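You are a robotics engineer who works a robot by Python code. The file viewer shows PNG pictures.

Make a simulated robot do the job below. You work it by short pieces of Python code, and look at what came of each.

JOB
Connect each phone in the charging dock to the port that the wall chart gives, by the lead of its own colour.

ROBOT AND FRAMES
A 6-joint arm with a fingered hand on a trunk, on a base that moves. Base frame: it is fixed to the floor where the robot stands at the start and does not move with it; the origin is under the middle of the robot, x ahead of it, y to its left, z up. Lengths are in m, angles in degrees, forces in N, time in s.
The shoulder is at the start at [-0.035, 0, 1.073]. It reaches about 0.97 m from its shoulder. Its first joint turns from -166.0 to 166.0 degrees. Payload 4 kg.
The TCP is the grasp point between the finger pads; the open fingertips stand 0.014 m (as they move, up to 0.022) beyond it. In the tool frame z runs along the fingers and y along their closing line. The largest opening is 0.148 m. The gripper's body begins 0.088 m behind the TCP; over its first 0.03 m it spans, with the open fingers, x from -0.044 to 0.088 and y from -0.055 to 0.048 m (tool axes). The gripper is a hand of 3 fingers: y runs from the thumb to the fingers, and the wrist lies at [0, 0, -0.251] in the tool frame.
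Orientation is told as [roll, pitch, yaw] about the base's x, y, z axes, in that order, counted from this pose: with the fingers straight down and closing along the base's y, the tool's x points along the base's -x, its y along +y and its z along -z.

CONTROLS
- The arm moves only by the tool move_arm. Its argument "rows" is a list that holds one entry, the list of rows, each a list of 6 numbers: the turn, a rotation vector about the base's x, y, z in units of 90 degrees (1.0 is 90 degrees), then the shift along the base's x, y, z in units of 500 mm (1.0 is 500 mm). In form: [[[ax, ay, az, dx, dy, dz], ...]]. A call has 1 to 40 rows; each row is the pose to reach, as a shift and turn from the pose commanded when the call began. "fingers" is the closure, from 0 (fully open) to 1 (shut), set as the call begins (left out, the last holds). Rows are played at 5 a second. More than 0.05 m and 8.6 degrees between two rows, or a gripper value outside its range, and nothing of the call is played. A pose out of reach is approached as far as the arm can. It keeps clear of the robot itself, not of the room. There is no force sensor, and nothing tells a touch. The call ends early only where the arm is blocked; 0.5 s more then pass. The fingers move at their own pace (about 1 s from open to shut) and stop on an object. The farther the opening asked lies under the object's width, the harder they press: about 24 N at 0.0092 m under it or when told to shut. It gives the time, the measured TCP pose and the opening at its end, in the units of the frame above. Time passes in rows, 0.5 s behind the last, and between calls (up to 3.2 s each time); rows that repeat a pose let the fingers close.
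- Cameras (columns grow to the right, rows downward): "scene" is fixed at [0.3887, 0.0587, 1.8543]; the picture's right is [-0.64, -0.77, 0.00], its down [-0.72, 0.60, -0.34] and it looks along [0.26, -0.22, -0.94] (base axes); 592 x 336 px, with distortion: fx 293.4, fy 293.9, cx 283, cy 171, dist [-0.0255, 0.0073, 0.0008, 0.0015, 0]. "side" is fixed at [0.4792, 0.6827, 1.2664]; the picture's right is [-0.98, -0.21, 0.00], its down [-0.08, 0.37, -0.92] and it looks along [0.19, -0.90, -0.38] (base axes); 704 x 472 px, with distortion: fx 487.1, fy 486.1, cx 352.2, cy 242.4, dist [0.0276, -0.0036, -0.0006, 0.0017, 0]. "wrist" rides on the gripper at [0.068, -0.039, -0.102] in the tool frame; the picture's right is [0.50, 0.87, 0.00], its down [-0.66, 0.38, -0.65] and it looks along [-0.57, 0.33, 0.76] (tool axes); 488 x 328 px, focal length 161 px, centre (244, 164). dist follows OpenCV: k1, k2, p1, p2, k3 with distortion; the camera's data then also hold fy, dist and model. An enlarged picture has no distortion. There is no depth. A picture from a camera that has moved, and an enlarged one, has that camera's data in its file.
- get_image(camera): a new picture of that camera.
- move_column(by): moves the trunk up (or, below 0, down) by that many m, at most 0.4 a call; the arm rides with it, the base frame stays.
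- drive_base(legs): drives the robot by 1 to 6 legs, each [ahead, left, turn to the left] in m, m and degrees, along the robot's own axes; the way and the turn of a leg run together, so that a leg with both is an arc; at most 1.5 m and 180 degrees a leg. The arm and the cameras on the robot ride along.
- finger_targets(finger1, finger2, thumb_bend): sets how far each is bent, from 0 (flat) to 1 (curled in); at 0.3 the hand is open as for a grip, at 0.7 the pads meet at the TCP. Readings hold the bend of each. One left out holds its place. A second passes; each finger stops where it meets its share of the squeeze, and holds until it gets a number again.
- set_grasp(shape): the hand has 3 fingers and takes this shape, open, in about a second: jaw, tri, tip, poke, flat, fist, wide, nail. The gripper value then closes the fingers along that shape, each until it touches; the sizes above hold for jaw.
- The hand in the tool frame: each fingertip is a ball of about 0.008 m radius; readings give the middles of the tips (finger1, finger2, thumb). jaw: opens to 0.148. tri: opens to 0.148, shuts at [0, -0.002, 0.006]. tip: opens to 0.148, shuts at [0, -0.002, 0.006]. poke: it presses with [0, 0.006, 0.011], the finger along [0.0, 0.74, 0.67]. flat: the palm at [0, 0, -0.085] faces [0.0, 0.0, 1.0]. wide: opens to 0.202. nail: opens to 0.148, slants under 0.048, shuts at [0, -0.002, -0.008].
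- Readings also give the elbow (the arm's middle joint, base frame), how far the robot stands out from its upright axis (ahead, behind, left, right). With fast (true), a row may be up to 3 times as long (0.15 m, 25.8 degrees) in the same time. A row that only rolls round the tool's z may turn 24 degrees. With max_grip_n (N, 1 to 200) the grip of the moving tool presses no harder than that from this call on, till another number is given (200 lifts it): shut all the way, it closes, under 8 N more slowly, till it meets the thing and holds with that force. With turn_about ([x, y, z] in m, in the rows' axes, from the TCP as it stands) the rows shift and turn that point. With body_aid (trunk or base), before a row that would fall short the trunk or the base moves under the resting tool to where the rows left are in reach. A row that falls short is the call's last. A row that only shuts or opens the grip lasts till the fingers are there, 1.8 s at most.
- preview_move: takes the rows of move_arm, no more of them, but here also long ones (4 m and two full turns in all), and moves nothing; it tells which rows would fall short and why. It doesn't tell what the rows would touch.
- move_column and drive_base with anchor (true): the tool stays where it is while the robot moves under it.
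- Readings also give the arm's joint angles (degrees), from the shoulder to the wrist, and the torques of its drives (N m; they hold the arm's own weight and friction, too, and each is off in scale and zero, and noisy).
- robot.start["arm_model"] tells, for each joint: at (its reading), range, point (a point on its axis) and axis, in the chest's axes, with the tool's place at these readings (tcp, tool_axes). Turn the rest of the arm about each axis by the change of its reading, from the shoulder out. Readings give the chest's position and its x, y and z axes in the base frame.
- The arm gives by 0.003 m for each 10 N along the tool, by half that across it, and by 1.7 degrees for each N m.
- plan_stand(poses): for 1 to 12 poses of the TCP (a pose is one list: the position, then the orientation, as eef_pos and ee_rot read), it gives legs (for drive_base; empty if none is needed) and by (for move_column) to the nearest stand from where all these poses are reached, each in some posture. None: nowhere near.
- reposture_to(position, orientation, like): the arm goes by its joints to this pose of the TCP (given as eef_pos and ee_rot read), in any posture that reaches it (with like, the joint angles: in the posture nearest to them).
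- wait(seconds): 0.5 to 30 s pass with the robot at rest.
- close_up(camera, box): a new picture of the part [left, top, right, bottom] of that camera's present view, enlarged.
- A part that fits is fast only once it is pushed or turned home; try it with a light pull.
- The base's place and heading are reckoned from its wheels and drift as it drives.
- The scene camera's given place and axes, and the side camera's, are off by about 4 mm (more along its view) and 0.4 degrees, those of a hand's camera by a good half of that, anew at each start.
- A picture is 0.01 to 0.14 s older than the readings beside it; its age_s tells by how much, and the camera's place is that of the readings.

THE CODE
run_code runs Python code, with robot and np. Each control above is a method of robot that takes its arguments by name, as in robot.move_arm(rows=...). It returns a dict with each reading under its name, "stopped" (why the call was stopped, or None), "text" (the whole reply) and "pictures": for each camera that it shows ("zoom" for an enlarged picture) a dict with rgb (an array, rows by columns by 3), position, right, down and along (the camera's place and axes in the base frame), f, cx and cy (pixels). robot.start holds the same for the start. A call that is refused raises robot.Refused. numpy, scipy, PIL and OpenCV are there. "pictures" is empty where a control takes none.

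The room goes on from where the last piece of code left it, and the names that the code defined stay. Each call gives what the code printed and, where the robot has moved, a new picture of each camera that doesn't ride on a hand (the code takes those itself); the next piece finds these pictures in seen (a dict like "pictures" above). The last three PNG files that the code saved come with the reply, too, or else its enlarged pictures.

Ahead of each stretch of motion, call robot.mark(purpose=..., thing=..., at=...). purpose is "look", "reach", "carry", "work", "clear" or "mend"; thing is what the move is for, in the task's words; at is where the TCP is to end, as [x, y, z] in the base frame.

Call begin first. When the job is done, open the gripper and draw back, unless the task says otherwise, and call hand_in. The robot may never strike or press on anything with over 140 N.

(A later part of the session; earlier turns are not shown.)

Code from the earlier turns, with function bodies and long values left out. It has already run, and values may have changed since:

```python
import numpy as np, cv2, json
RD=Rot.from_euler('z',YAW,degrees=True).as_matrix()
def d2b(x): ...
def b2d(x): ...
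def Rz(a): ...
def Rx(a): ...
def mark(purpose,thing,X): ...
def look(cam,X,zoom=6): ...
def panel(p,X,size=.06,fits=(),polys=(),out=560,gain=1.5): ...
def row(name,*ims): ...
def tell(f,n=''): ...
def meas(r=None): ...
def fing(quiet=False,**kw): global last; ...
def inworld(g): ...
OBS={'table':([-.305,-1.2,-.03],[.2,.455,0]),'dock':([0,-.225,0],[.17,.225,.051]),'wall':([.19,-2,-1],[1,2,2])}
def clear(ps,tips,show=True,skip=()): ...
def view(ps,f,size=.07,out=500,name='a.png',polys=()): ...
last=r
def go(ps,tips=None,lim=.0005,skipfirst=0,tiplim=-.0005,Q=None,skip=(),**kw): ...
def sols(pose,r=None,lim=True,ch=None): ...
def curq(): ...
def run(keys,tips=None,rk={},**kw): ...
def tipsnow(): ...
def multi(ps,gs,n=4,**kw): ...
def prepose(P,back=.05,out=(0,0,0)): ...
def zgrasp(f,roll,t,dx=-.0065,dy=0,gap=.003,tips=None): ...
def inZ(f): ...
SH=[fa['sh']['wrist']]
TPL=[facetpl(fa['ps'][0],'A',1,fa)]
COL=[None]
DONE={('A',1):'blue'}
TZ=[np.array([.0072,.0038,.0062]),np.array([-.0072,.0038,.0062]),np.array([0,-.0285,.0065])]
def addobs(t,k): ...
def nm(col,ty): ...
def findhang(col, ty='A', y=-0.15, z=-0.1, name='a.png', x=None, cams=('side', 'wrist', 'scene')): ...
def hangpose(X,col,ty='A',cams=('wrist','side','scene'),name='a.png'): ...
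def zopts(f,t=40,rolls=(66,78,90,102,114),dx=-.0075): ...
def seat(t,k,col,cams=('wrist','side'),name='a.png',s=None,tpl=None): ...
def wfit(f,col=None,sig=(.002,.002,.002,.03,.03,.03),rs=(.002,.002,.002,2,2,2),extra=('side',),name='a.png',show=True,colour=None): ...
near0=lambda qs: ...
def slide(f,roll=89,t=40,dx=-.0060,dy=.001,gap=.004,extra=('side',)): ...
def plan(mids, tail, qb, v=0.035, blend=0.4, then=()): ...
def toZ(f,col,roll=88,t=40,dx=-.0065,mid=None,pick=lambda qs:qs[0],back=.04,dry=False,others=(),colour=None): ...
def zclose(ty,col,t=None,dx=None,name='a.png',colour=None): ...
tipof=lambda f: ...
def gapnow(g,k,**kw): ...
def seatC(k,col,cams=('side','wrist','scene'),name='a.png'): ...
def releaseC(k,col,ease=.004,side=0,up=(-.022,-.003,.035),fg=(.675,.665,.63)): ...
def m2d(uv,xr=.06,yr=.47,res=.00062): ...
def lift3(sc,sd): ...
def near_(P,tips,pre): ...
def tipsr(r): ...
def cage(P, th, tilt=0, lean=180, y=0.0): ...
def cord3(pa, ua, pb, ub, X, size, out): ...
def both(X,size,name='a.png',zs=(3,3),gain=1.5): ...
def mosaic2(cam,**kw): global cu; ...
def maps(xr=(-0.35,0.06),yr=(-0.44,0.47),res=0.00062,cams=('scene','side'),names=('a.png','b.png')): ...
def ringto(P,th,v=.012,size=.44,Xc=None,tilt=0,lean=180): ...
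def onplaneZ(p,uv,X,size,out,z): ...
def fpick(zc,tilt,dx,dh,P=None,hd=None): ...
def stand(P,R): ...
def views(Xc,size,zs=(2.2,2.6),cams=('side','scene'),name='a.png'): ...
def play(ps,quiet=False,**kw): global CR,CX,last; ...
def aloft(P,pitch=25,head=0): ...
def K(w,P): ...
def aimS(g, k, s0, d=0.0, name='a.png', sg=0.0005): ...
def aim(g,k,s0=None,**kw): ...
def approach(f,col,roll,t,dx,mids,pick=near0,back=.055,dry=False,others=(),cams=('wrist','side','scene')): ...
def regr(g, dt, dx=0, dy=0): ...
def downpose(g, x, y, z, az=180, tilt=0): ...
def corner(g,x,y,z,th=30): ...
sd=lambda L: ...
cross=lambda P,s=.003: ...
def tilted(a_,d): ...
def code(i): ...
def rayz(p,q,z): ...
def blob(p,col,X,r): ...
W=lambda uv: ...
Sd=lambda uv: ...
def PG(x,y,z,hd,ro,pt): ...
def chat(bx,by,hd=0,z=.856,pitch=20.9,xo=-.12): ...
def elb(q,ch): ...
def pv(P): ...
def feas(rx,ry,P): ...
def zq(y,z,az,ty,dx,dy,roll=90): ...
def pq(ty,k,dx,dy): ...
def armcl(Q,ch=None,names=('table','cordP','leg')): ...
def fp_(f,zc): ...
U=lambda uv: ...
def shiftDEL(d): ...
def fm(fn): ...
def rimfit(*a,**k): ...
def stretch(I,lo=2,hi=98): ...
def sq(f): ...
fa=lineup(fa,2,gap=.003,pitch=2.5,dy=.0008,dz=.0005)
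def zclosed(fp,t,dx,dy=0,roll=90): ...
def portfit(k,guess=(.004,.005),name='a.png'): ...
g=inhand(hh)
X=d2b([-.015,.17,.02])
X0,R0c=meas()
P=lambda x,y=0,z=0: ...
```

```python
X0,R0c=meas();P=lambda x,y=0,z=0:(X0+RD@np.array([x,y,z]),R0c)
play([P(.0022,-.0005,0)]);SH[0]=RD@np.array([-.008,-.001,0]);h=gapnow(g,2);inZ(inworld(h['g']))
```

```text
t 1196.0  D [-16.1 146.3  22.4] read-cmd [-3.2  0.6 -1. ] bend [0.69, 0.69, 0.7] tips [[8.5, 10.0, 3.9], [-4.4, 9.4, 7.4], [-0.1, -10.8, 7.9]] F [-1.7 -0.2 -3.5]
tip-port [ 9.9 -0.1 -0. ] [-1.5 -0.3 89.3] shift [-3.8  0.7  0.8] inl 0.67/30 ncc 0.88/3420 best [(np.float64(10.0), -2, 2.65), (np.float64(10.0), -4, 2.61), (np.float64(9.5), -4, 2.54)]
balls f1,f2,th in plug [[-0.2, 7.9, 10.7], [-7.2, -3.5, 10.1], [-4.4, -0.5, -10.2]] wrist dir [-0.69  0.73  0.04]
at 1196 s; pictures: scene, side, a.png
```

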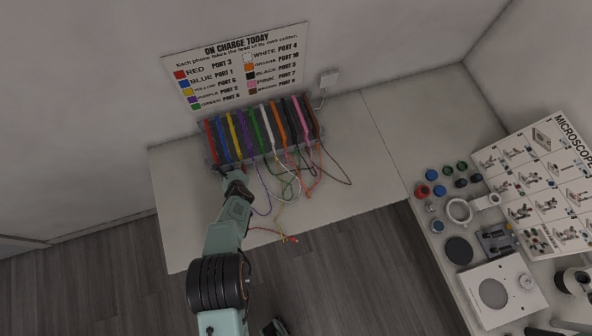

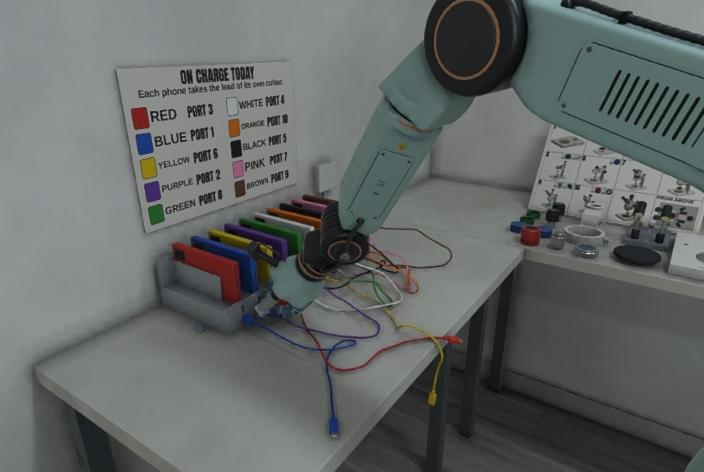

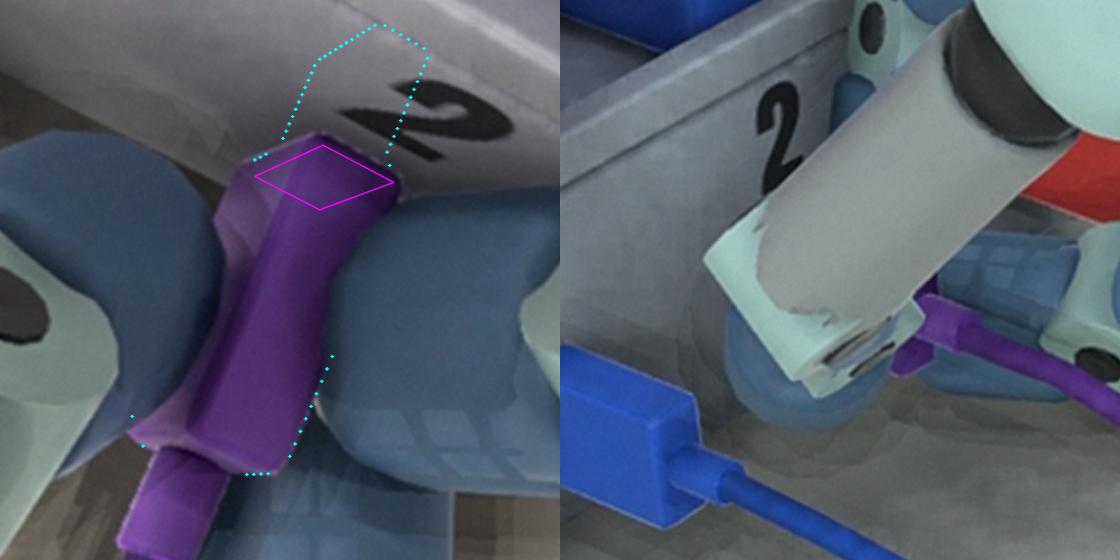

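```python
X1,R0c=meas();mark('clear',nm('purple','A'),X1+RD@np.array([-.027,-.003,.035]))
play([(X1+RD@np.array([-.005,0,0]),R0c)]);fing(finger1=.668,finger2=.66,thumb_bend=.668);hh=portfit(2,guess=(0,.0005))
```

```text
t 1196.5  D [-21.1 146.3  22.4] read-cmd [ 1.7  2.7 -0.6] bend [0.68, 0.69, 0.7] tips [[8.3, 11.3, 2.6], [-4.3, 9.9, 6.6], [0.5, -9.2, 6.5]] F [ 4.6  2.4 -1.5]
t 1197.7  D [-21.1 146.3  22.4] read-cmd [0.8 0.7 0.1] bend [0.67, 0.67, 0.67] tips [[11.5, 10.0, 4.5], [-7.9, 11.8, 6.8], [-0.9, -15.6, 7.0]] F [ 1.8 -0.3  0.3]
[-0.6 -1.   0.2] 0.9887487
 pos mm [-10.9 146.5  18.2] head,pitch,roll [ 1.1  1.3 90.3] sd [0.16 0.59 0.19 0.88 0.63 1.73] inl 0.77/47
[ 9.625  -0.2501  0.6369]
balls f1,f2,th in plug [[0.7, 8.9, 11.1], [-12.3, -5.7, 12.7], [-6.6, -1.1, -14.6]] wrist dir [-0.67  0.75 -0.01]
[-6.1903  0.2618 -1.3238]
at 1198 s; pictures: scene, side, a.png
```

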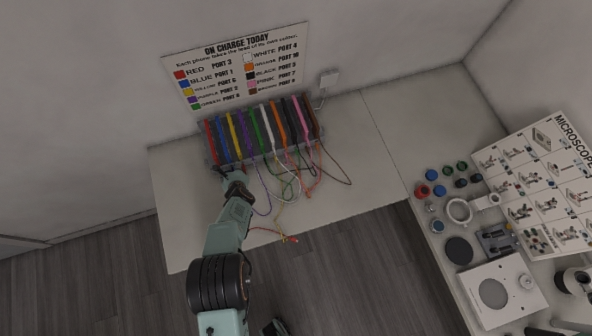

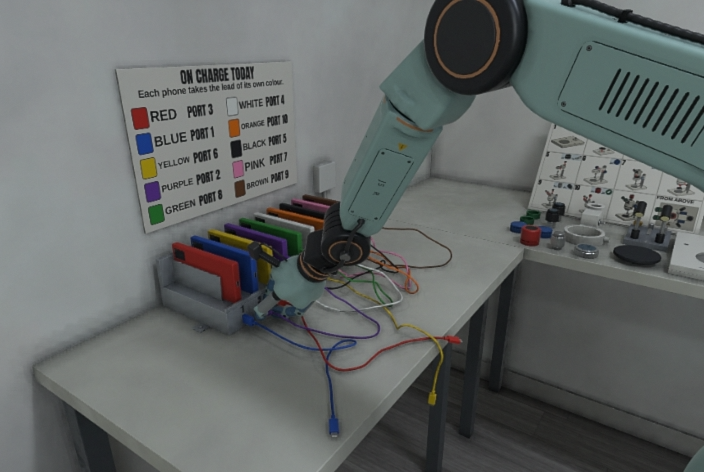

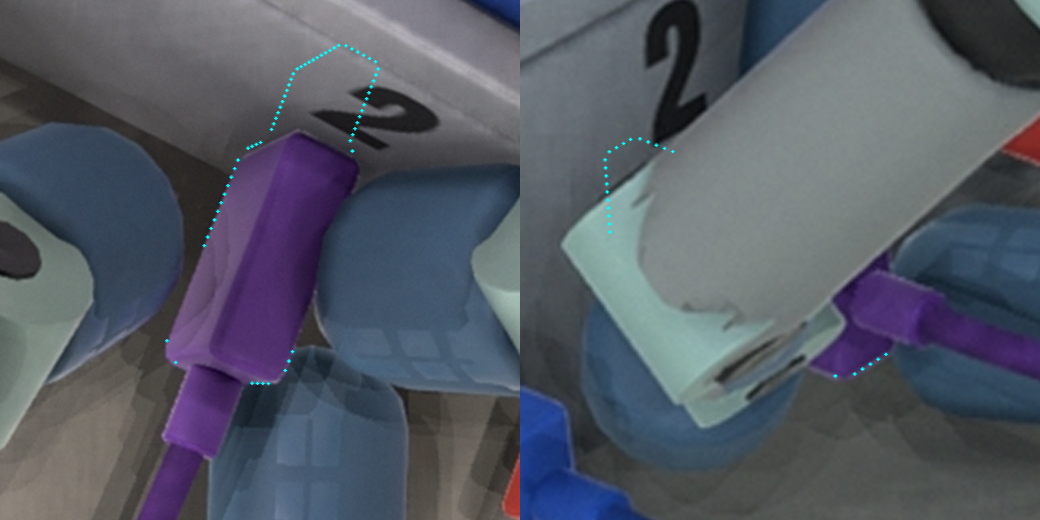

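```python
X1,R0c=meas()
run([(X1+RD@np.array([-.002,-.0012,.003]),R0c),(X1+RD@np.array([-.022,-.002,.035]),R0c)],rk=dict(v=.012,blend=.15,show=False),lim=-.008,tiplim=-.008,skip=('table',),quiet=True)
f=seat('A',2,'purple',s=SH[0],tpl=TPL[0],name='c.png');DONE[('A',2)]='purple';addobs('A',2);maps()
```

```text
dock:-1.8 f1L1@0 | dock:-1.3 f1L2@0 | ph2:8.2 f1L1@0 | ph2:8.7 f1L2@0 | plA1:-0.3 f3L1@0 | plA1:0.2 f3L2@0 | coA1:2.4 f3L1@0 | coA1:2.9 f3L2@0 | plA3:21.2 f1L1@0 | plA3:16.4 f2L2@0 | coA3:11.7 f2L1@0 | coA3:12.6 f2L2@1
  shift [-0.2  1.  -0.1] ncc 0.98/6014
seat A 2 depth 9.2 of 9.0 [0.4 0.4] [ 0.4 -0.  90. ] inl 0.75/84 [[-0.0, -0.0, -0.0]]
at 1199 s; pictures: scene, side, c.png, a.png, b.png
```

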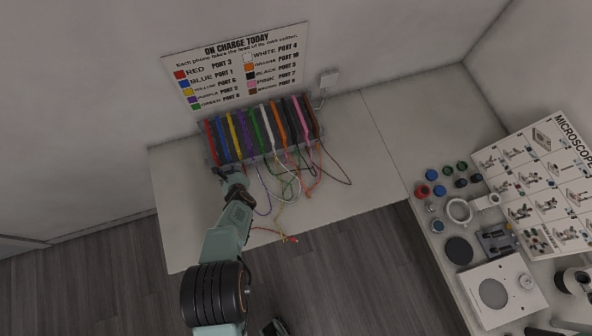

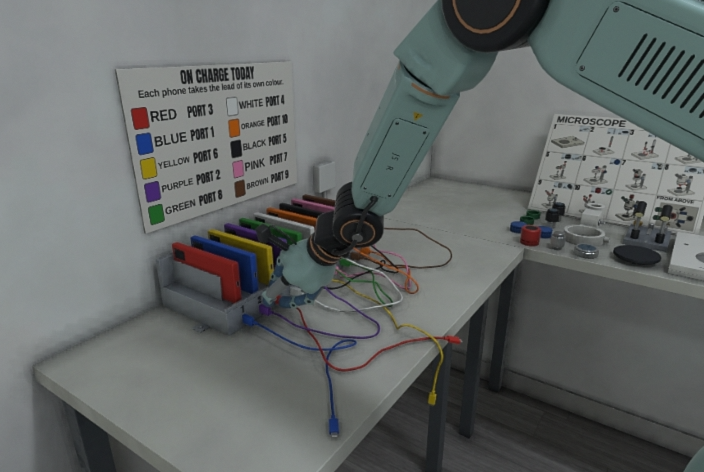

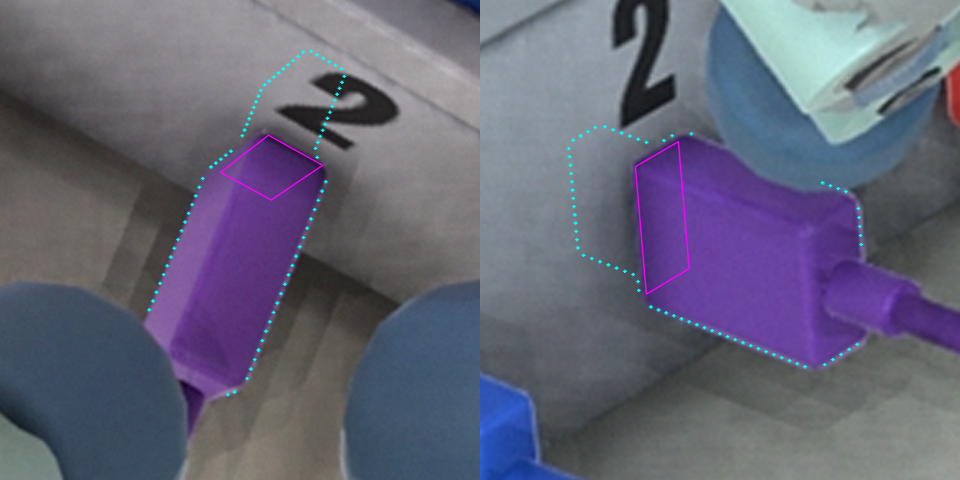

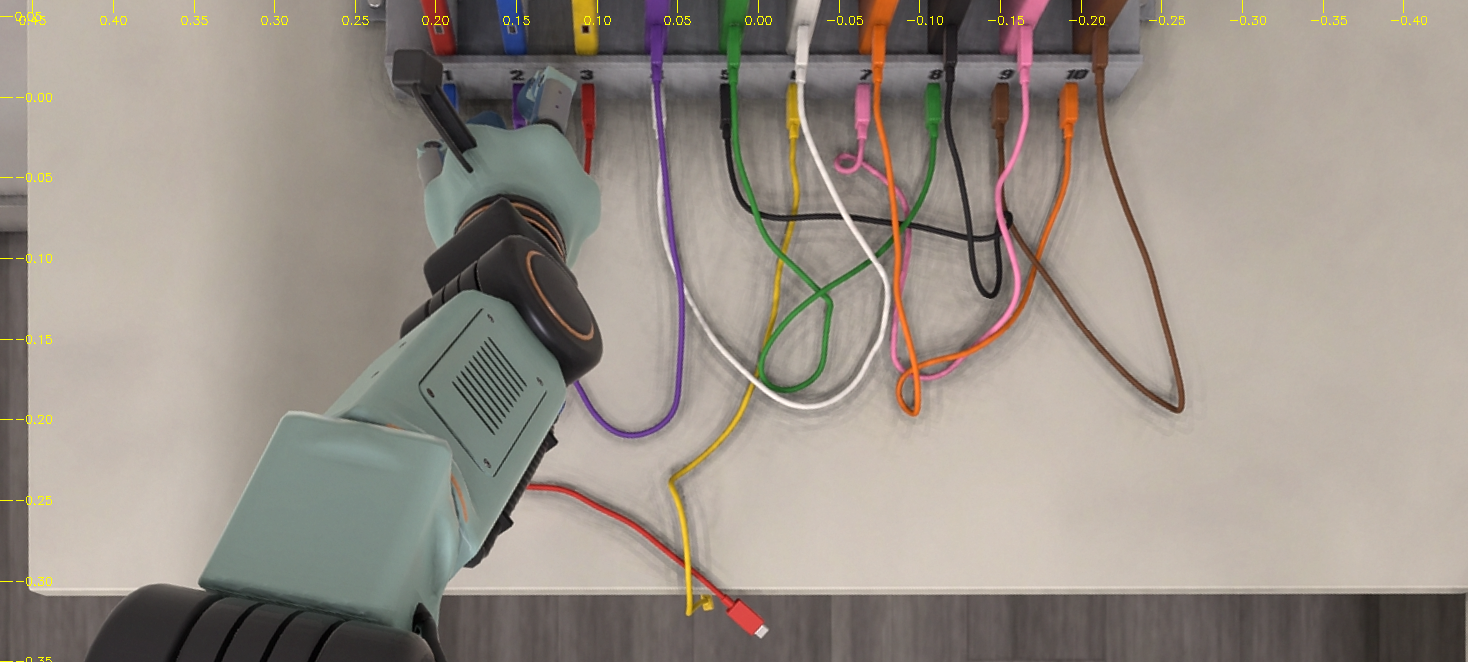

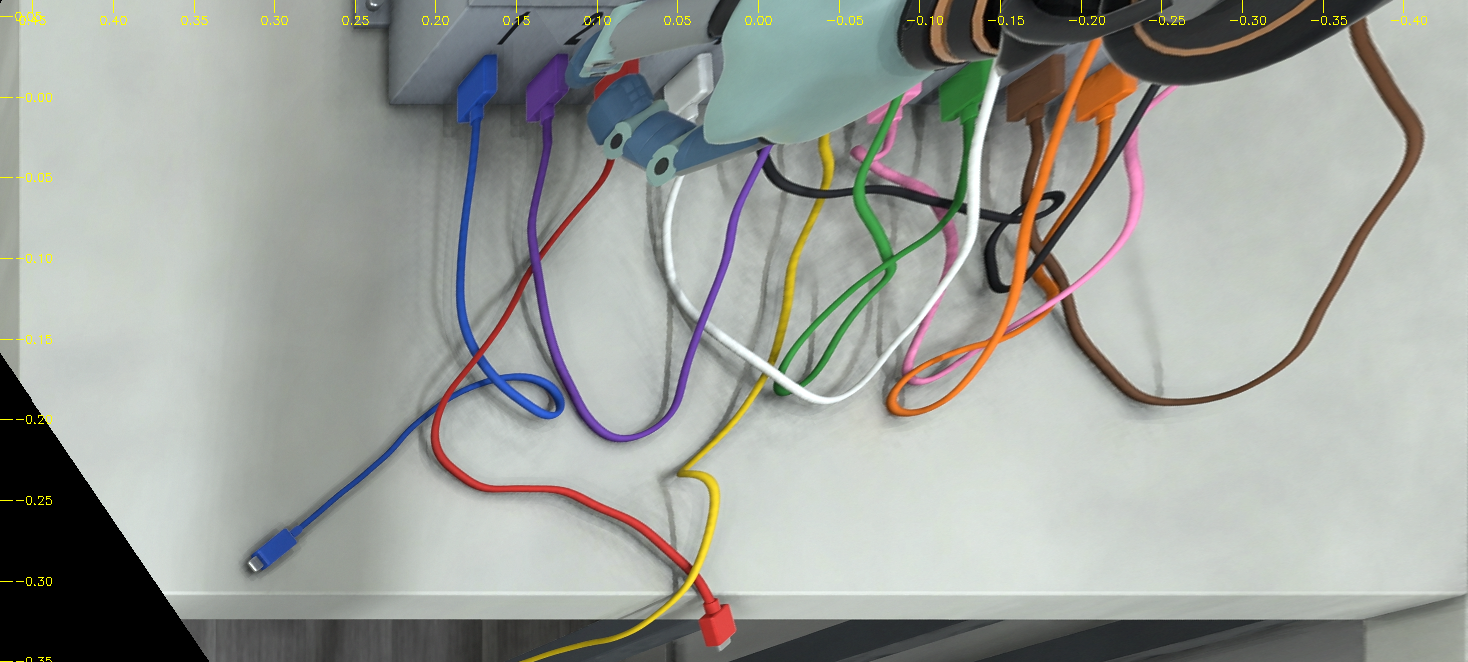

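```python
XhY=findhang('yellow','C',y=.03,z=-.13,name='c.png',cams=('side','scene'));fY=hangpose(XhY,'yellow','C',cams=('side','scene'),name='b.png')
views([-.30,.04,-.04],.30)
print(OBS['redC'],OBS['yelC'],OBS['leg'])
```

```text
at [-298.   26. -130.] score 0.0086 2
 pos mm [-297.4   26.7 -131.2] head,pitch,roll [ -28.1  -83.7 -120.8] sd [1.01 0.28 0.99 3.43 0.95 0.38] inl 0.74/87
[[0.4, -0.0, 0.0]] axes [[0.1, -0.05, -0.99], [-0.99, -0.05, -0.09]]
([-0.345, -0.008, -0.006], [-0.305, 0.03, 0.014]) ([-0.335, 0.03, -0.1], [-0.305, 0.055, 0.0]) ([-0.175, 0.39, -0.8], [-0.1, 0.44, 0])
at 1199 s; pictures: c.png, b.png, a.png
```

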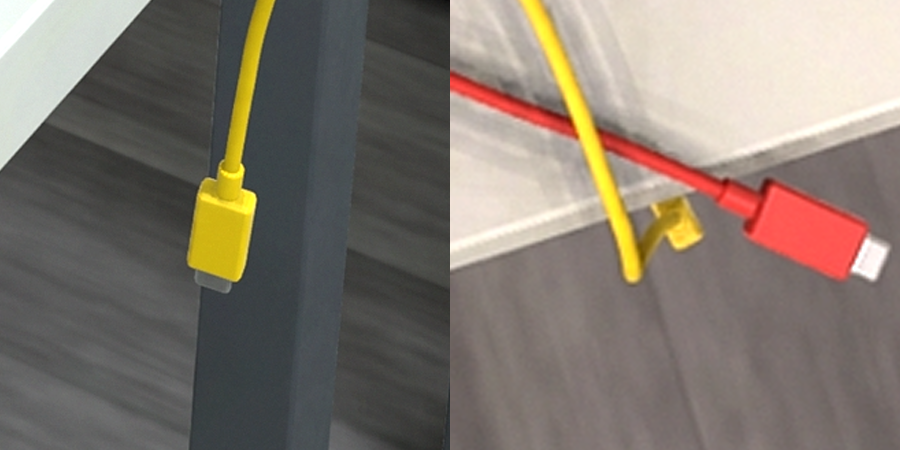

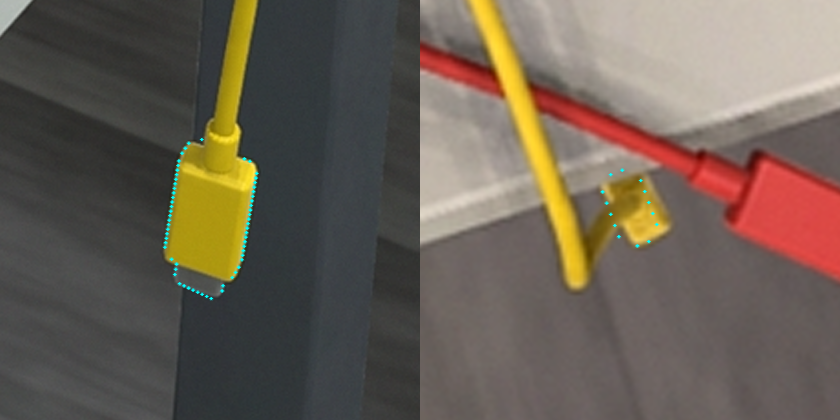

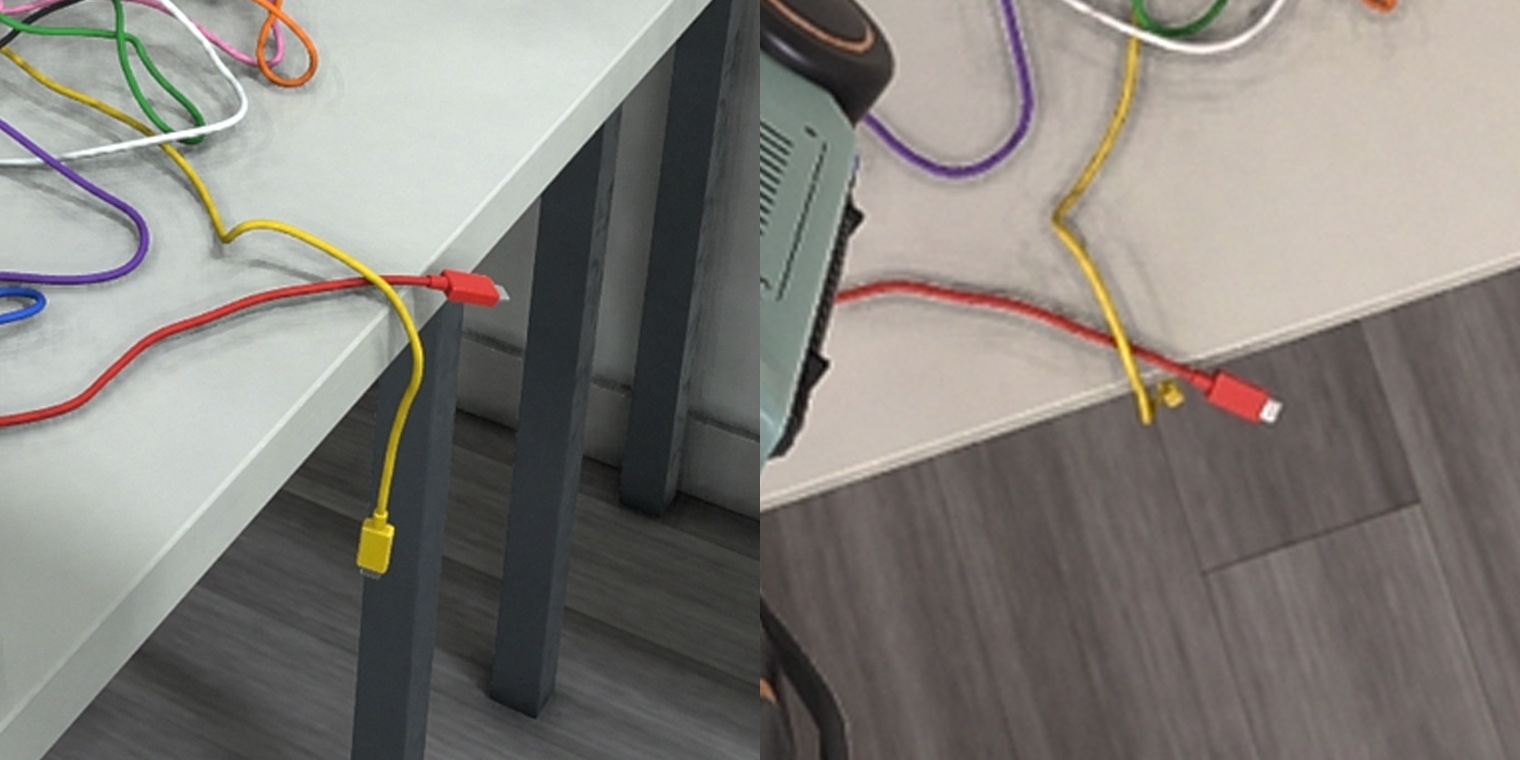

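```python
OBS.pop('yelC',None);COL[0]='yellow'
pS,pC=look('side',fY['X'],6),look('scene',fY['X'],6)
f=multi([pS,pC],[fY]+[dict(fY,R=fY['R']@Rx(a),X=fY['X']+pS['along']*b) for a in (-20,-10,10,20) for b in (0,.002)],n=3,spread=(.0006,3),off=.001);tell(f);print((RD.T@f['R']).T[:2].round(2).tolist());view([pS,pC],f,.05,out=480,name='a.png')
zopts(f,34,dx=-.0067)
mids=[(0,(-.10,.14,.14)),(.2,(-.335,.10,.12)),(.6,(-.42,.05,-.02))]
for roll in (84,90,96):
    try: toZ(f,'yellow',roll,34,-.0067,mid=mids,pick=near0,dry=True)
    except Exception as e: print(e)
```

```text
pos mm [-296.8   25.3 -132.4] head,pitch,roll [ -24.3  -84.2 -115.5] sd [0.82 0.27 0.81 3.1  0.79 0.38] inl 0.78/86
[[0.09, -0.04, -0.99], [-1.0, -0.02, -0.09]]
0 66 (35.0, 'f2L0', 'table') [[44, 83, 115, 0, -84, -86]] wrist [-0.5   0.13 -0.  ]
0 78 (40.3, 'f2L0', 'table') [[52, 83, 114, -18, -83, -94]] wrist [-0.52  0.09 -0.  ]
0 90 (44.5, 'f2L0', 'table') [[59, 83, 111, 145, 78, 81], [59, 83, 111, -35, -78, -99]] wrist [-0.52  0.04 -0.  ]
0 102 (42.1, 'palm', 'redC') [[65, 82, 107, 129, 72, 80], [65, 82, 107, -51, -72, -100]] wrist [-0.52 -0.   -0.  ]
0 114 (41.2, 'palm', 'redC') [[68, 82, 101, 113, 67, 82], [68, 82, 101, -67, -67, -98]] wrist [-0.51 -0.05  0.  ]
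rows 34 variant 0 7.8 from [136.  15. -53.] to [ -29.  -85. -100.] twist (179, 208) q3 139.0
plug (np.float64(0.018), 'nail2', 33) (np.float64(0.2632), 'f2L0', 0) at grasp (42.7, 'f2L0', 'table') []
plA1:29.9 nail3@0 | coA1:29.9 nail3@0 | plA2:26.8 nail2@0 | coA2:27.1 f2L1@0 | coA2:25.4 nail2@0
not played
rows 34 variant 0 7.8 from [136.  15. -53.] to [ -38.  -81. -103.] twist (183, 213) q3 139.0
plug (np.float64(0.0181), 'nail2', 33) (np.float64(0.2632), 'f2L0', 0) at grasp (44.5, 'f2L0', 'table') []
plA2:27.1 nail2@0 | coA2:27.3 f2L1@0 | coA2:25.6 nail2@0
not played
rows 35 variant 0 7.8 from [136.  15. -53.] to [ -46.  -77. -104.] twist (187, 218) q3 139.0
plug (np.float64(0.0183), 'nail2', 34) (np.float64(0.2632), 'f2L0', 0) at grasp (43.3, 'palm', 'redC') []
plA1:29.9 nail3@0 | coA1:29.9 nail3@0 | plA2:26.8 nail2@0 | coA2:27.1 f2L1@0 | coA2:25.4 nail2@0
not played
at 1199 s; pictures: scene, side, a.png
```

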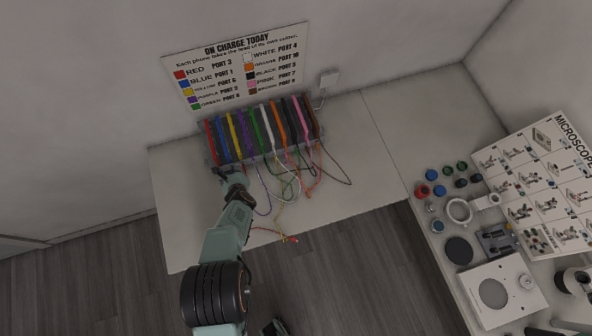

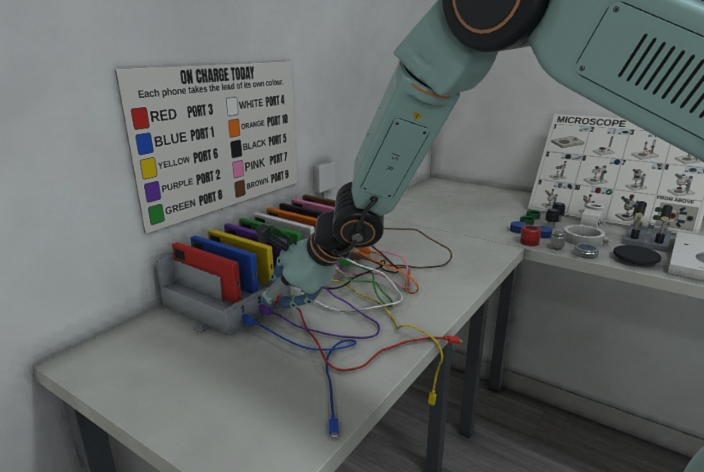

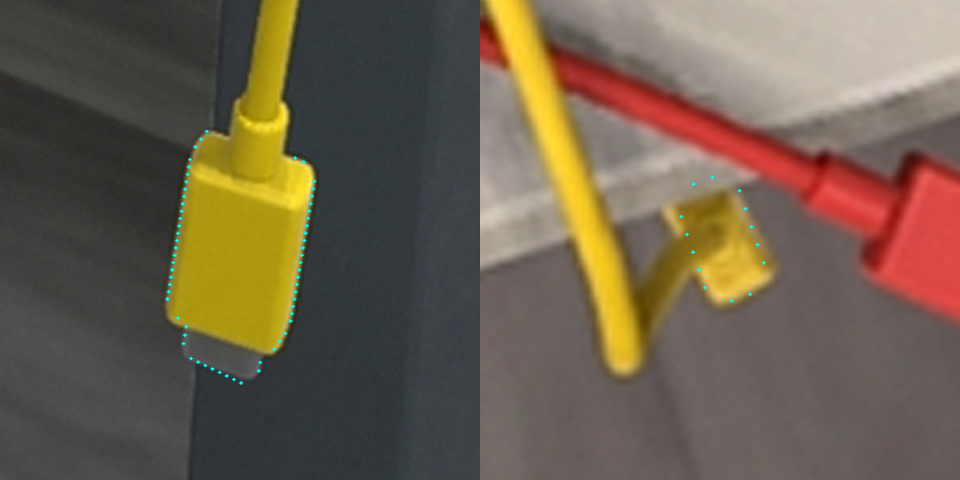

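```python
cand=[dict(f,R=f['R']@Rx(a)) for a in (-8,8)];f=min(cand,key=lambda c:(RD.T@c['R'])[1,1]);print((RD.T@f['R']).T[:2].round(2).tolist())
f=toZ(f,'yellow',88,34,-.0067,mid=mids,pick=near0,colour=True)
```

```text
[[0.09, -0.04, -0.99], [-0.98, -0.16, -0.08]]
rows 35 variant 0 7.8 from [136.  15. -53.] to [ -46.  -77. -104.] twist (187, 218) q3 139.0
plug (np.float64(0.0181), 'nail2', 34) (np.float64(0.2633), 'f2L0', 0) at grasp (43.3, 'palm', 'redC') []
plA1:29.9 nail3@0 | coA1:29.9 nail3@0 | plA2:26.8 nail2@0 | coA2:27.1 f2L1@0 | coA2:25.4 nail2@0
STOPPED/SHORT t: 1202.6
eef_pos: [0.5179, 0.019, 0.9254]
ee_rot: [19.7, 13.6, -169.6]
opening: 0.0188
shape: fingers
bend: [0.7, 0.7, 0.59]
fingertips: [[0.0072, 0.0039, 0.0057], [-0.007, 0.0038, 0.0066], [0.0003, -0.0283, 0.0057]]
joint angles: [39.2, 24.3, 0.0, 127.6, 99.5, 0.7, -55.8]
joint torques: [0.7, -15.47, -0.57, -4.42, 0.02, -0.06, 0.06]
elbow: [0.329, 0.217, 1.4575]
out of reach, approached as far a
Traceback (most recent call last):
  File "code770", line 2, in <module>
    f=toZ(f,'yellow',88,34,-.0067,mid=mids,pick=near0,colour=True)
  File "code396", line 24, in toZ
    mark('reach',nm(col,f['ty']),G[0]);fing(finger1=.70,finger2=.70,thumb_bend=.59,quiet=True);go(ps,tips=TZ,Q=Q)
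                                                                                               ~~^^^^^^^^^^^^^^^^
  File "code136", line 33, in go
    return play(ps,**kw)
  File "code495", line 9, in play
    print('STOPPED/SHORT',r['text'][:400]);CX,CR=reading(r);setest(r);raise RuntimeError('short')
                                                                      ^^^^^^^^^^^^^^^^^^^^^^^^^^^
RuntimeError: short
at 1203 s; pictures: scene, side
```

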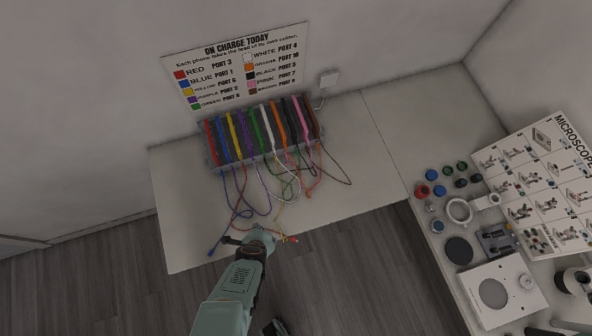

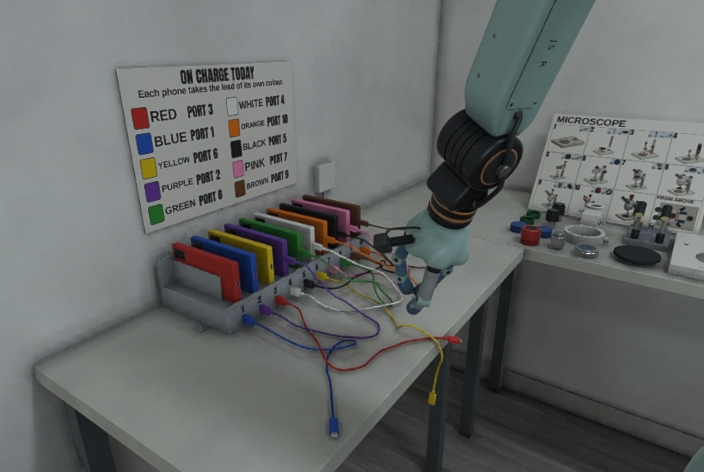

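```python
print(last['text'][400:900]);print(b2d(meas()[0]),curq().round(1))
mids=[(.15,(-.37,.09,.09)),(.55,(-.42,.05,-.02))]
toZ(f,'yellow',88,34,-.0067,mid=mids,pick=near0,dry=True)
G=zgrasp(f,88,34,dx=-.0067,gap=.005,tips=TZ);Pp=prepose(G,.04);ps,Q=plan(mids,[Pp],near0(sols(Pp)));print(Q[:8].round())
```

```text
s the arm can: row 10 (row 10: the arm can't take that pose from this posture; short by 0.009 m and 2.0 degrees)
joints allow a turn about the tool's z of: [290.0, -220.0]
trunk travel left (down, up): [-0.295, 0.022]
robot x, y, heading: [0.1659, 0.3339, -0.2]
stands out: [0.406, 0.26, 0.362, 0.346]
chest position: [0.1193, 0.3352, 1.1507]
chest axes: [[0.9943, -0.0044, -0.1066], [0.0044, 1.0, 0.0], [0.1066, -0.0005, 0.9943]]
[-0.2913  0.1091  0.1253] [ 38.1  23.9 128.3  99.5   0.7 -54.9]
rows 26 variant 0 7.8 from [100.   1. -55.] to [ -46.  -77. -104.] twist (154, 175) q3 141.0
plug (np.float64(0.0181), 'nail2', 25) (np.float64(0.1949), 'nail2', 2) at grasp (43.3, 'palm', 'redC') []

not played
rows 26 variant 0 7.8 from [100.   1. -55.] to [ -46.  -77. -104.] twist (154, 175) q3 141.0
[[ 38.  24. 128.  98.   0. -55.]
 [ 38.  24. 129.  95.  -2. -56.]
 [ 38.  24. 131.  90.  -4. -58.]
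 [ 37.  25. 133.  85.  -7. -60.]
 [ 37.  26. 134.  80. -10. -61.]
 [ 36.  27. 135.  75. -12. -63.]
 [ 36.  29. 136.  70. -15. -65.]
 [ 35.  31. 136.  64. -18. -67.]]
at 1203 s; pictures: scene, side
```

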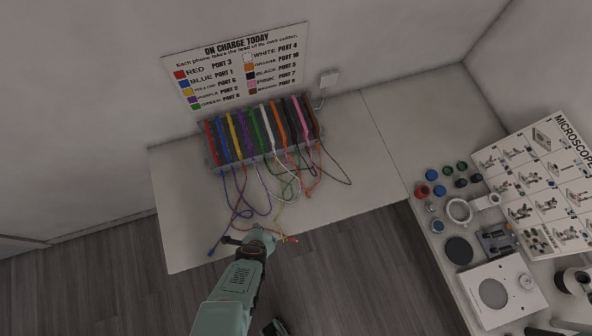

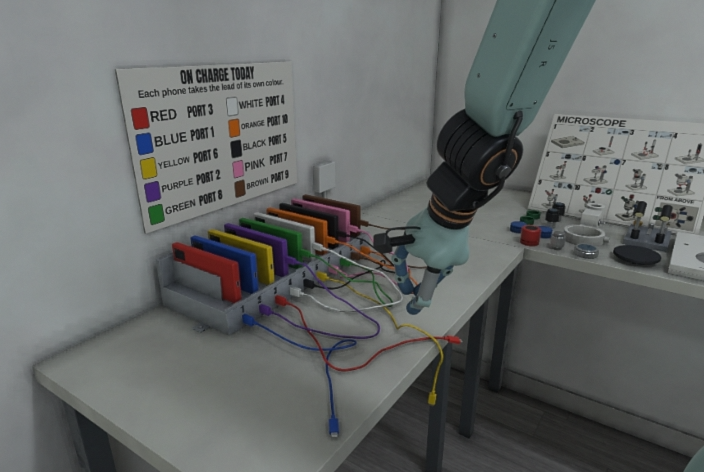

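```python
go(ps,tips=TZ,Q=Q);f=wfit(f,'yellow',rs=(.003,.003,.003,3,3,3),sig=(.002,.002,.002,.05,.05,.05),colour=True,extra=('scene','side'));print((RD.T@f['R']).T[:2].round(2).tolist())
```

```text
t 1208.2  D [-339.2   34.5 -104. ] read-cmd [-1.  -0.7 -2.9] bend [0.7, 0.7, 0.59] tips [[7.2, 3.9, 5.7], [-7.0, 3.8, 6.6], [0.3, -28.3, 5.7]] F [ 25.3   1.9 -21.4]
 pos mm [-296.4   27.2 -131. ] head,pitch,roll [ -23.2  -79.5 -123.3] sd [0.51 1.46 0.19 0.61 0.32 2.1 ] inl 0.76/84
  moved [-1.4 -0.8  1.7]
balls f1,f2,th in plug [[-25.3, 35.9, 15.8], [-35.9, 26.4, 14.8], [-29.6, 33.5, -16.7]] wrist dir [-0.62  0.79  0.02]
[[0.17, -0.07, -0.98], [-0.97, -0.18, -0.15]]
at 1208 s; pictures: scene, side, a.png
```

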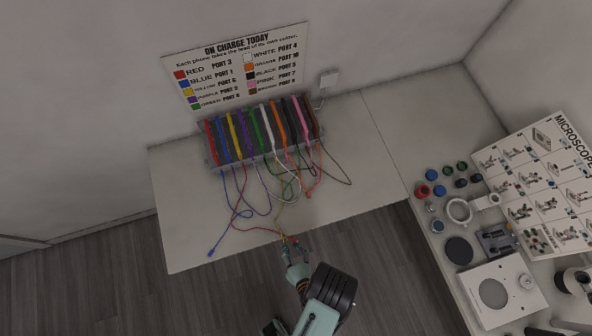

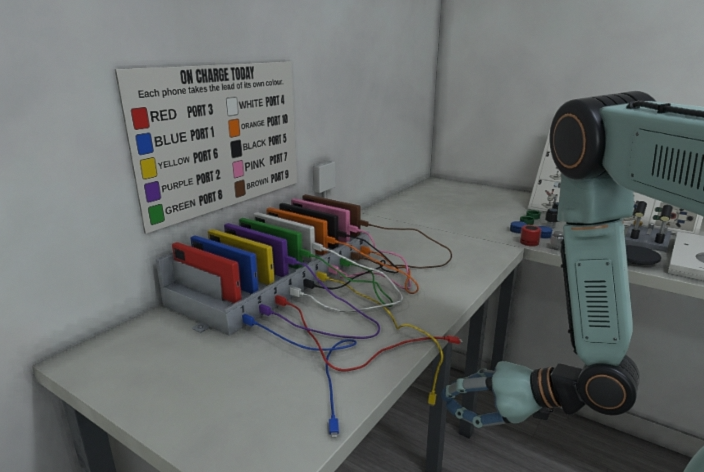

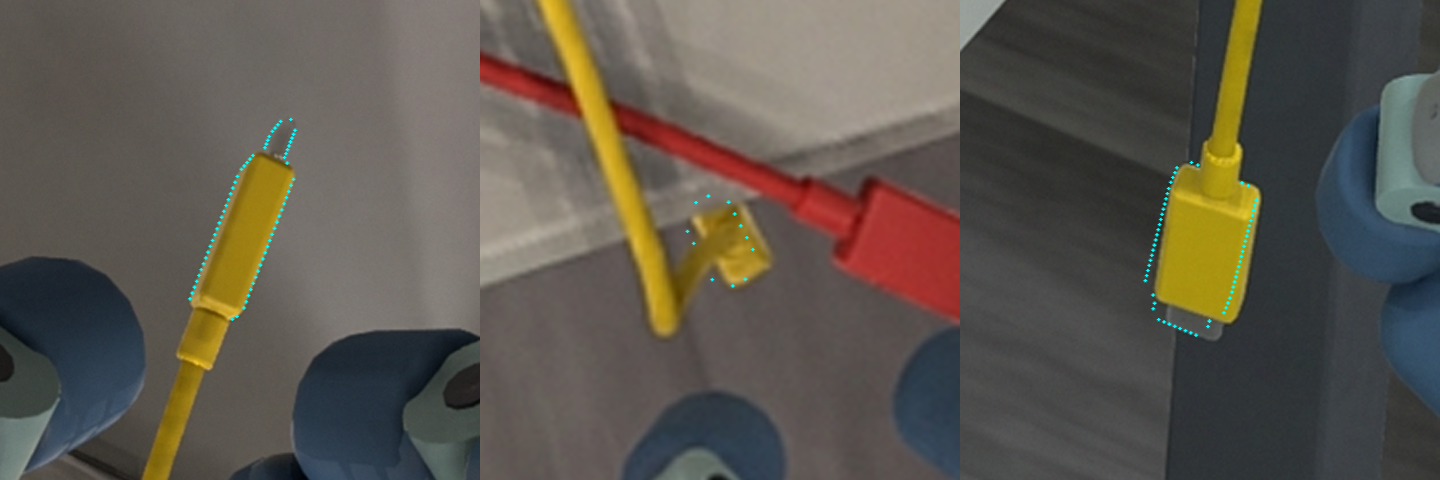

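```python
pw,pS=look('wrist',f['X'],4.3),look('side',f['X'],6)
f2_=multi([pw,pS],[f,dict(f,R=f['R']@Rz(4)),dict(f,R=f['R']@Rz(-4))],n=3,spread=(.0005,2),off=.0015);tell(f2_);print((RD.T@f2_['R']).T[:2].round(2).tolist(),(f2_['O']@RD*1e3).round(1))
f=slide(f2_,89,34,-.0067,.001,extra=('side','scene'));print(sq(f)*1e3)
```

```text
pos mm [-297.1   27.  -130.8] head,pitch,roll [ -40.6  -81.7 -140.6] sd [0.36 1.12 0.15 0.54 0.21 0.33] inl 0.76/155
[[0.11, -0.09, -0.99], [-0.98, -0.18, -0.09]] [[ 0.   0.   0. ]
 [-0.6  0.7 -0.1]]
(np.float64(0.0039), 'f2L2', 4)

 pos mm [-296.3   28.4 -131.1] head,pitch,roll [ -41.1  -82.1 -141.6] sd [0.19 0.94 0.18 0.56 0.29 1.27] inl 0.76/89
  moved [ 0.2 -1.   1.3]
balls f1,f2,th in plug [[-1.2, 6.1, 14.2], [-12.5, -2.5, 13.9], [-7.2, 3.3, -18.0]] wrist dir [-0.55  0.83  0.03]
[-6.9992  2.5479 -1.9669]
at 1210 s; pictures: scene, side, a.png
```

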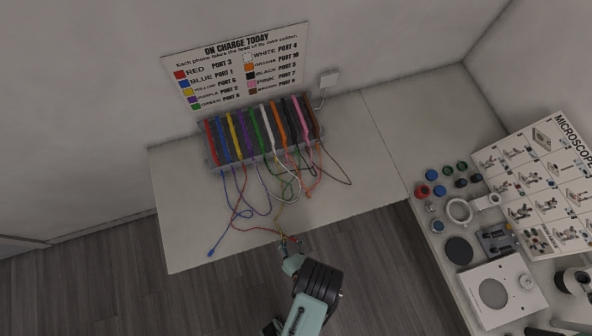

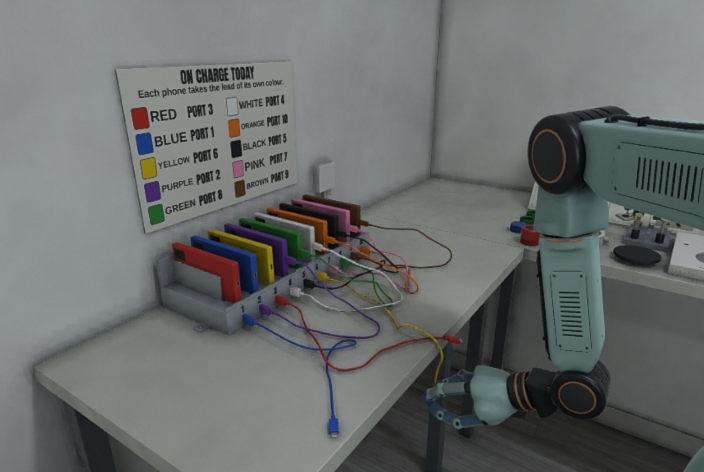

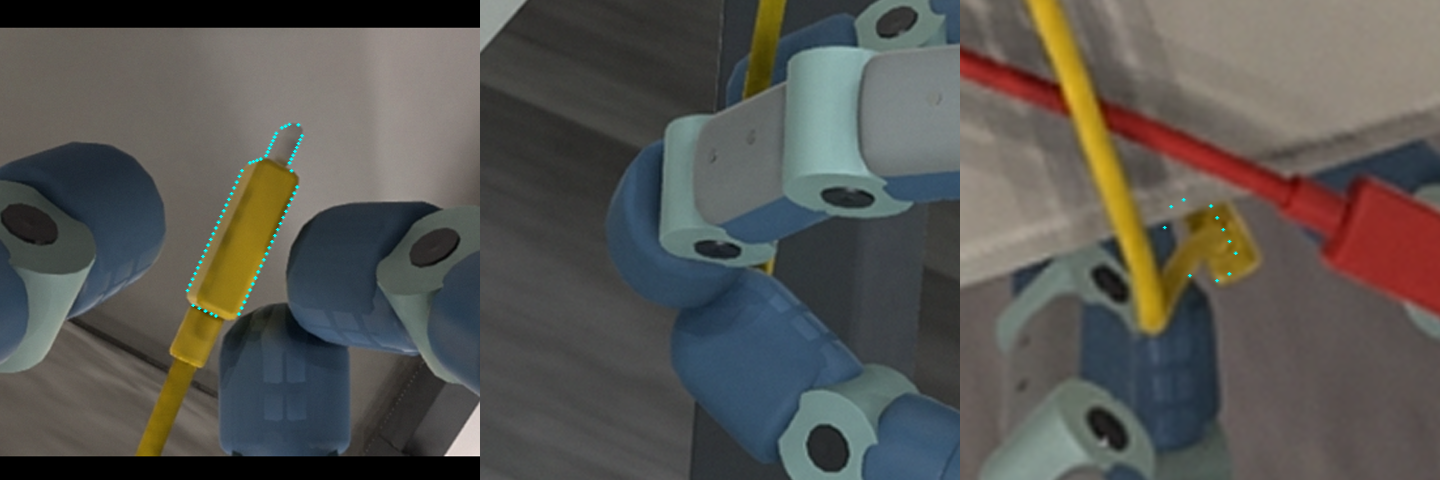

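```python
h=zclose('C','yellow',t=34,colour=True)
```

```text
t 1210.8  D [-306.    38.2 -122.6] read-cmd [-0.7 -0.8 -1.6] bend [0.68, 0.68, 0.7] tips [[8.5, 7.7, 7.9], [-6.7, 8.7, 6.0], [-0.3, -8.4, 7.3]] F [ 24.3   1.3 -20.3]
inl 0.74/46
balls f1,f2,th in plug [[-0.3, 6.7, 7.8], [-13.4, -1.3, 8.1], [-6.5, 1.3, -8.6]] wrist dir [-0.62  0.78 -0.06]
at 1211 s; pictures: scene, side, a.png
```

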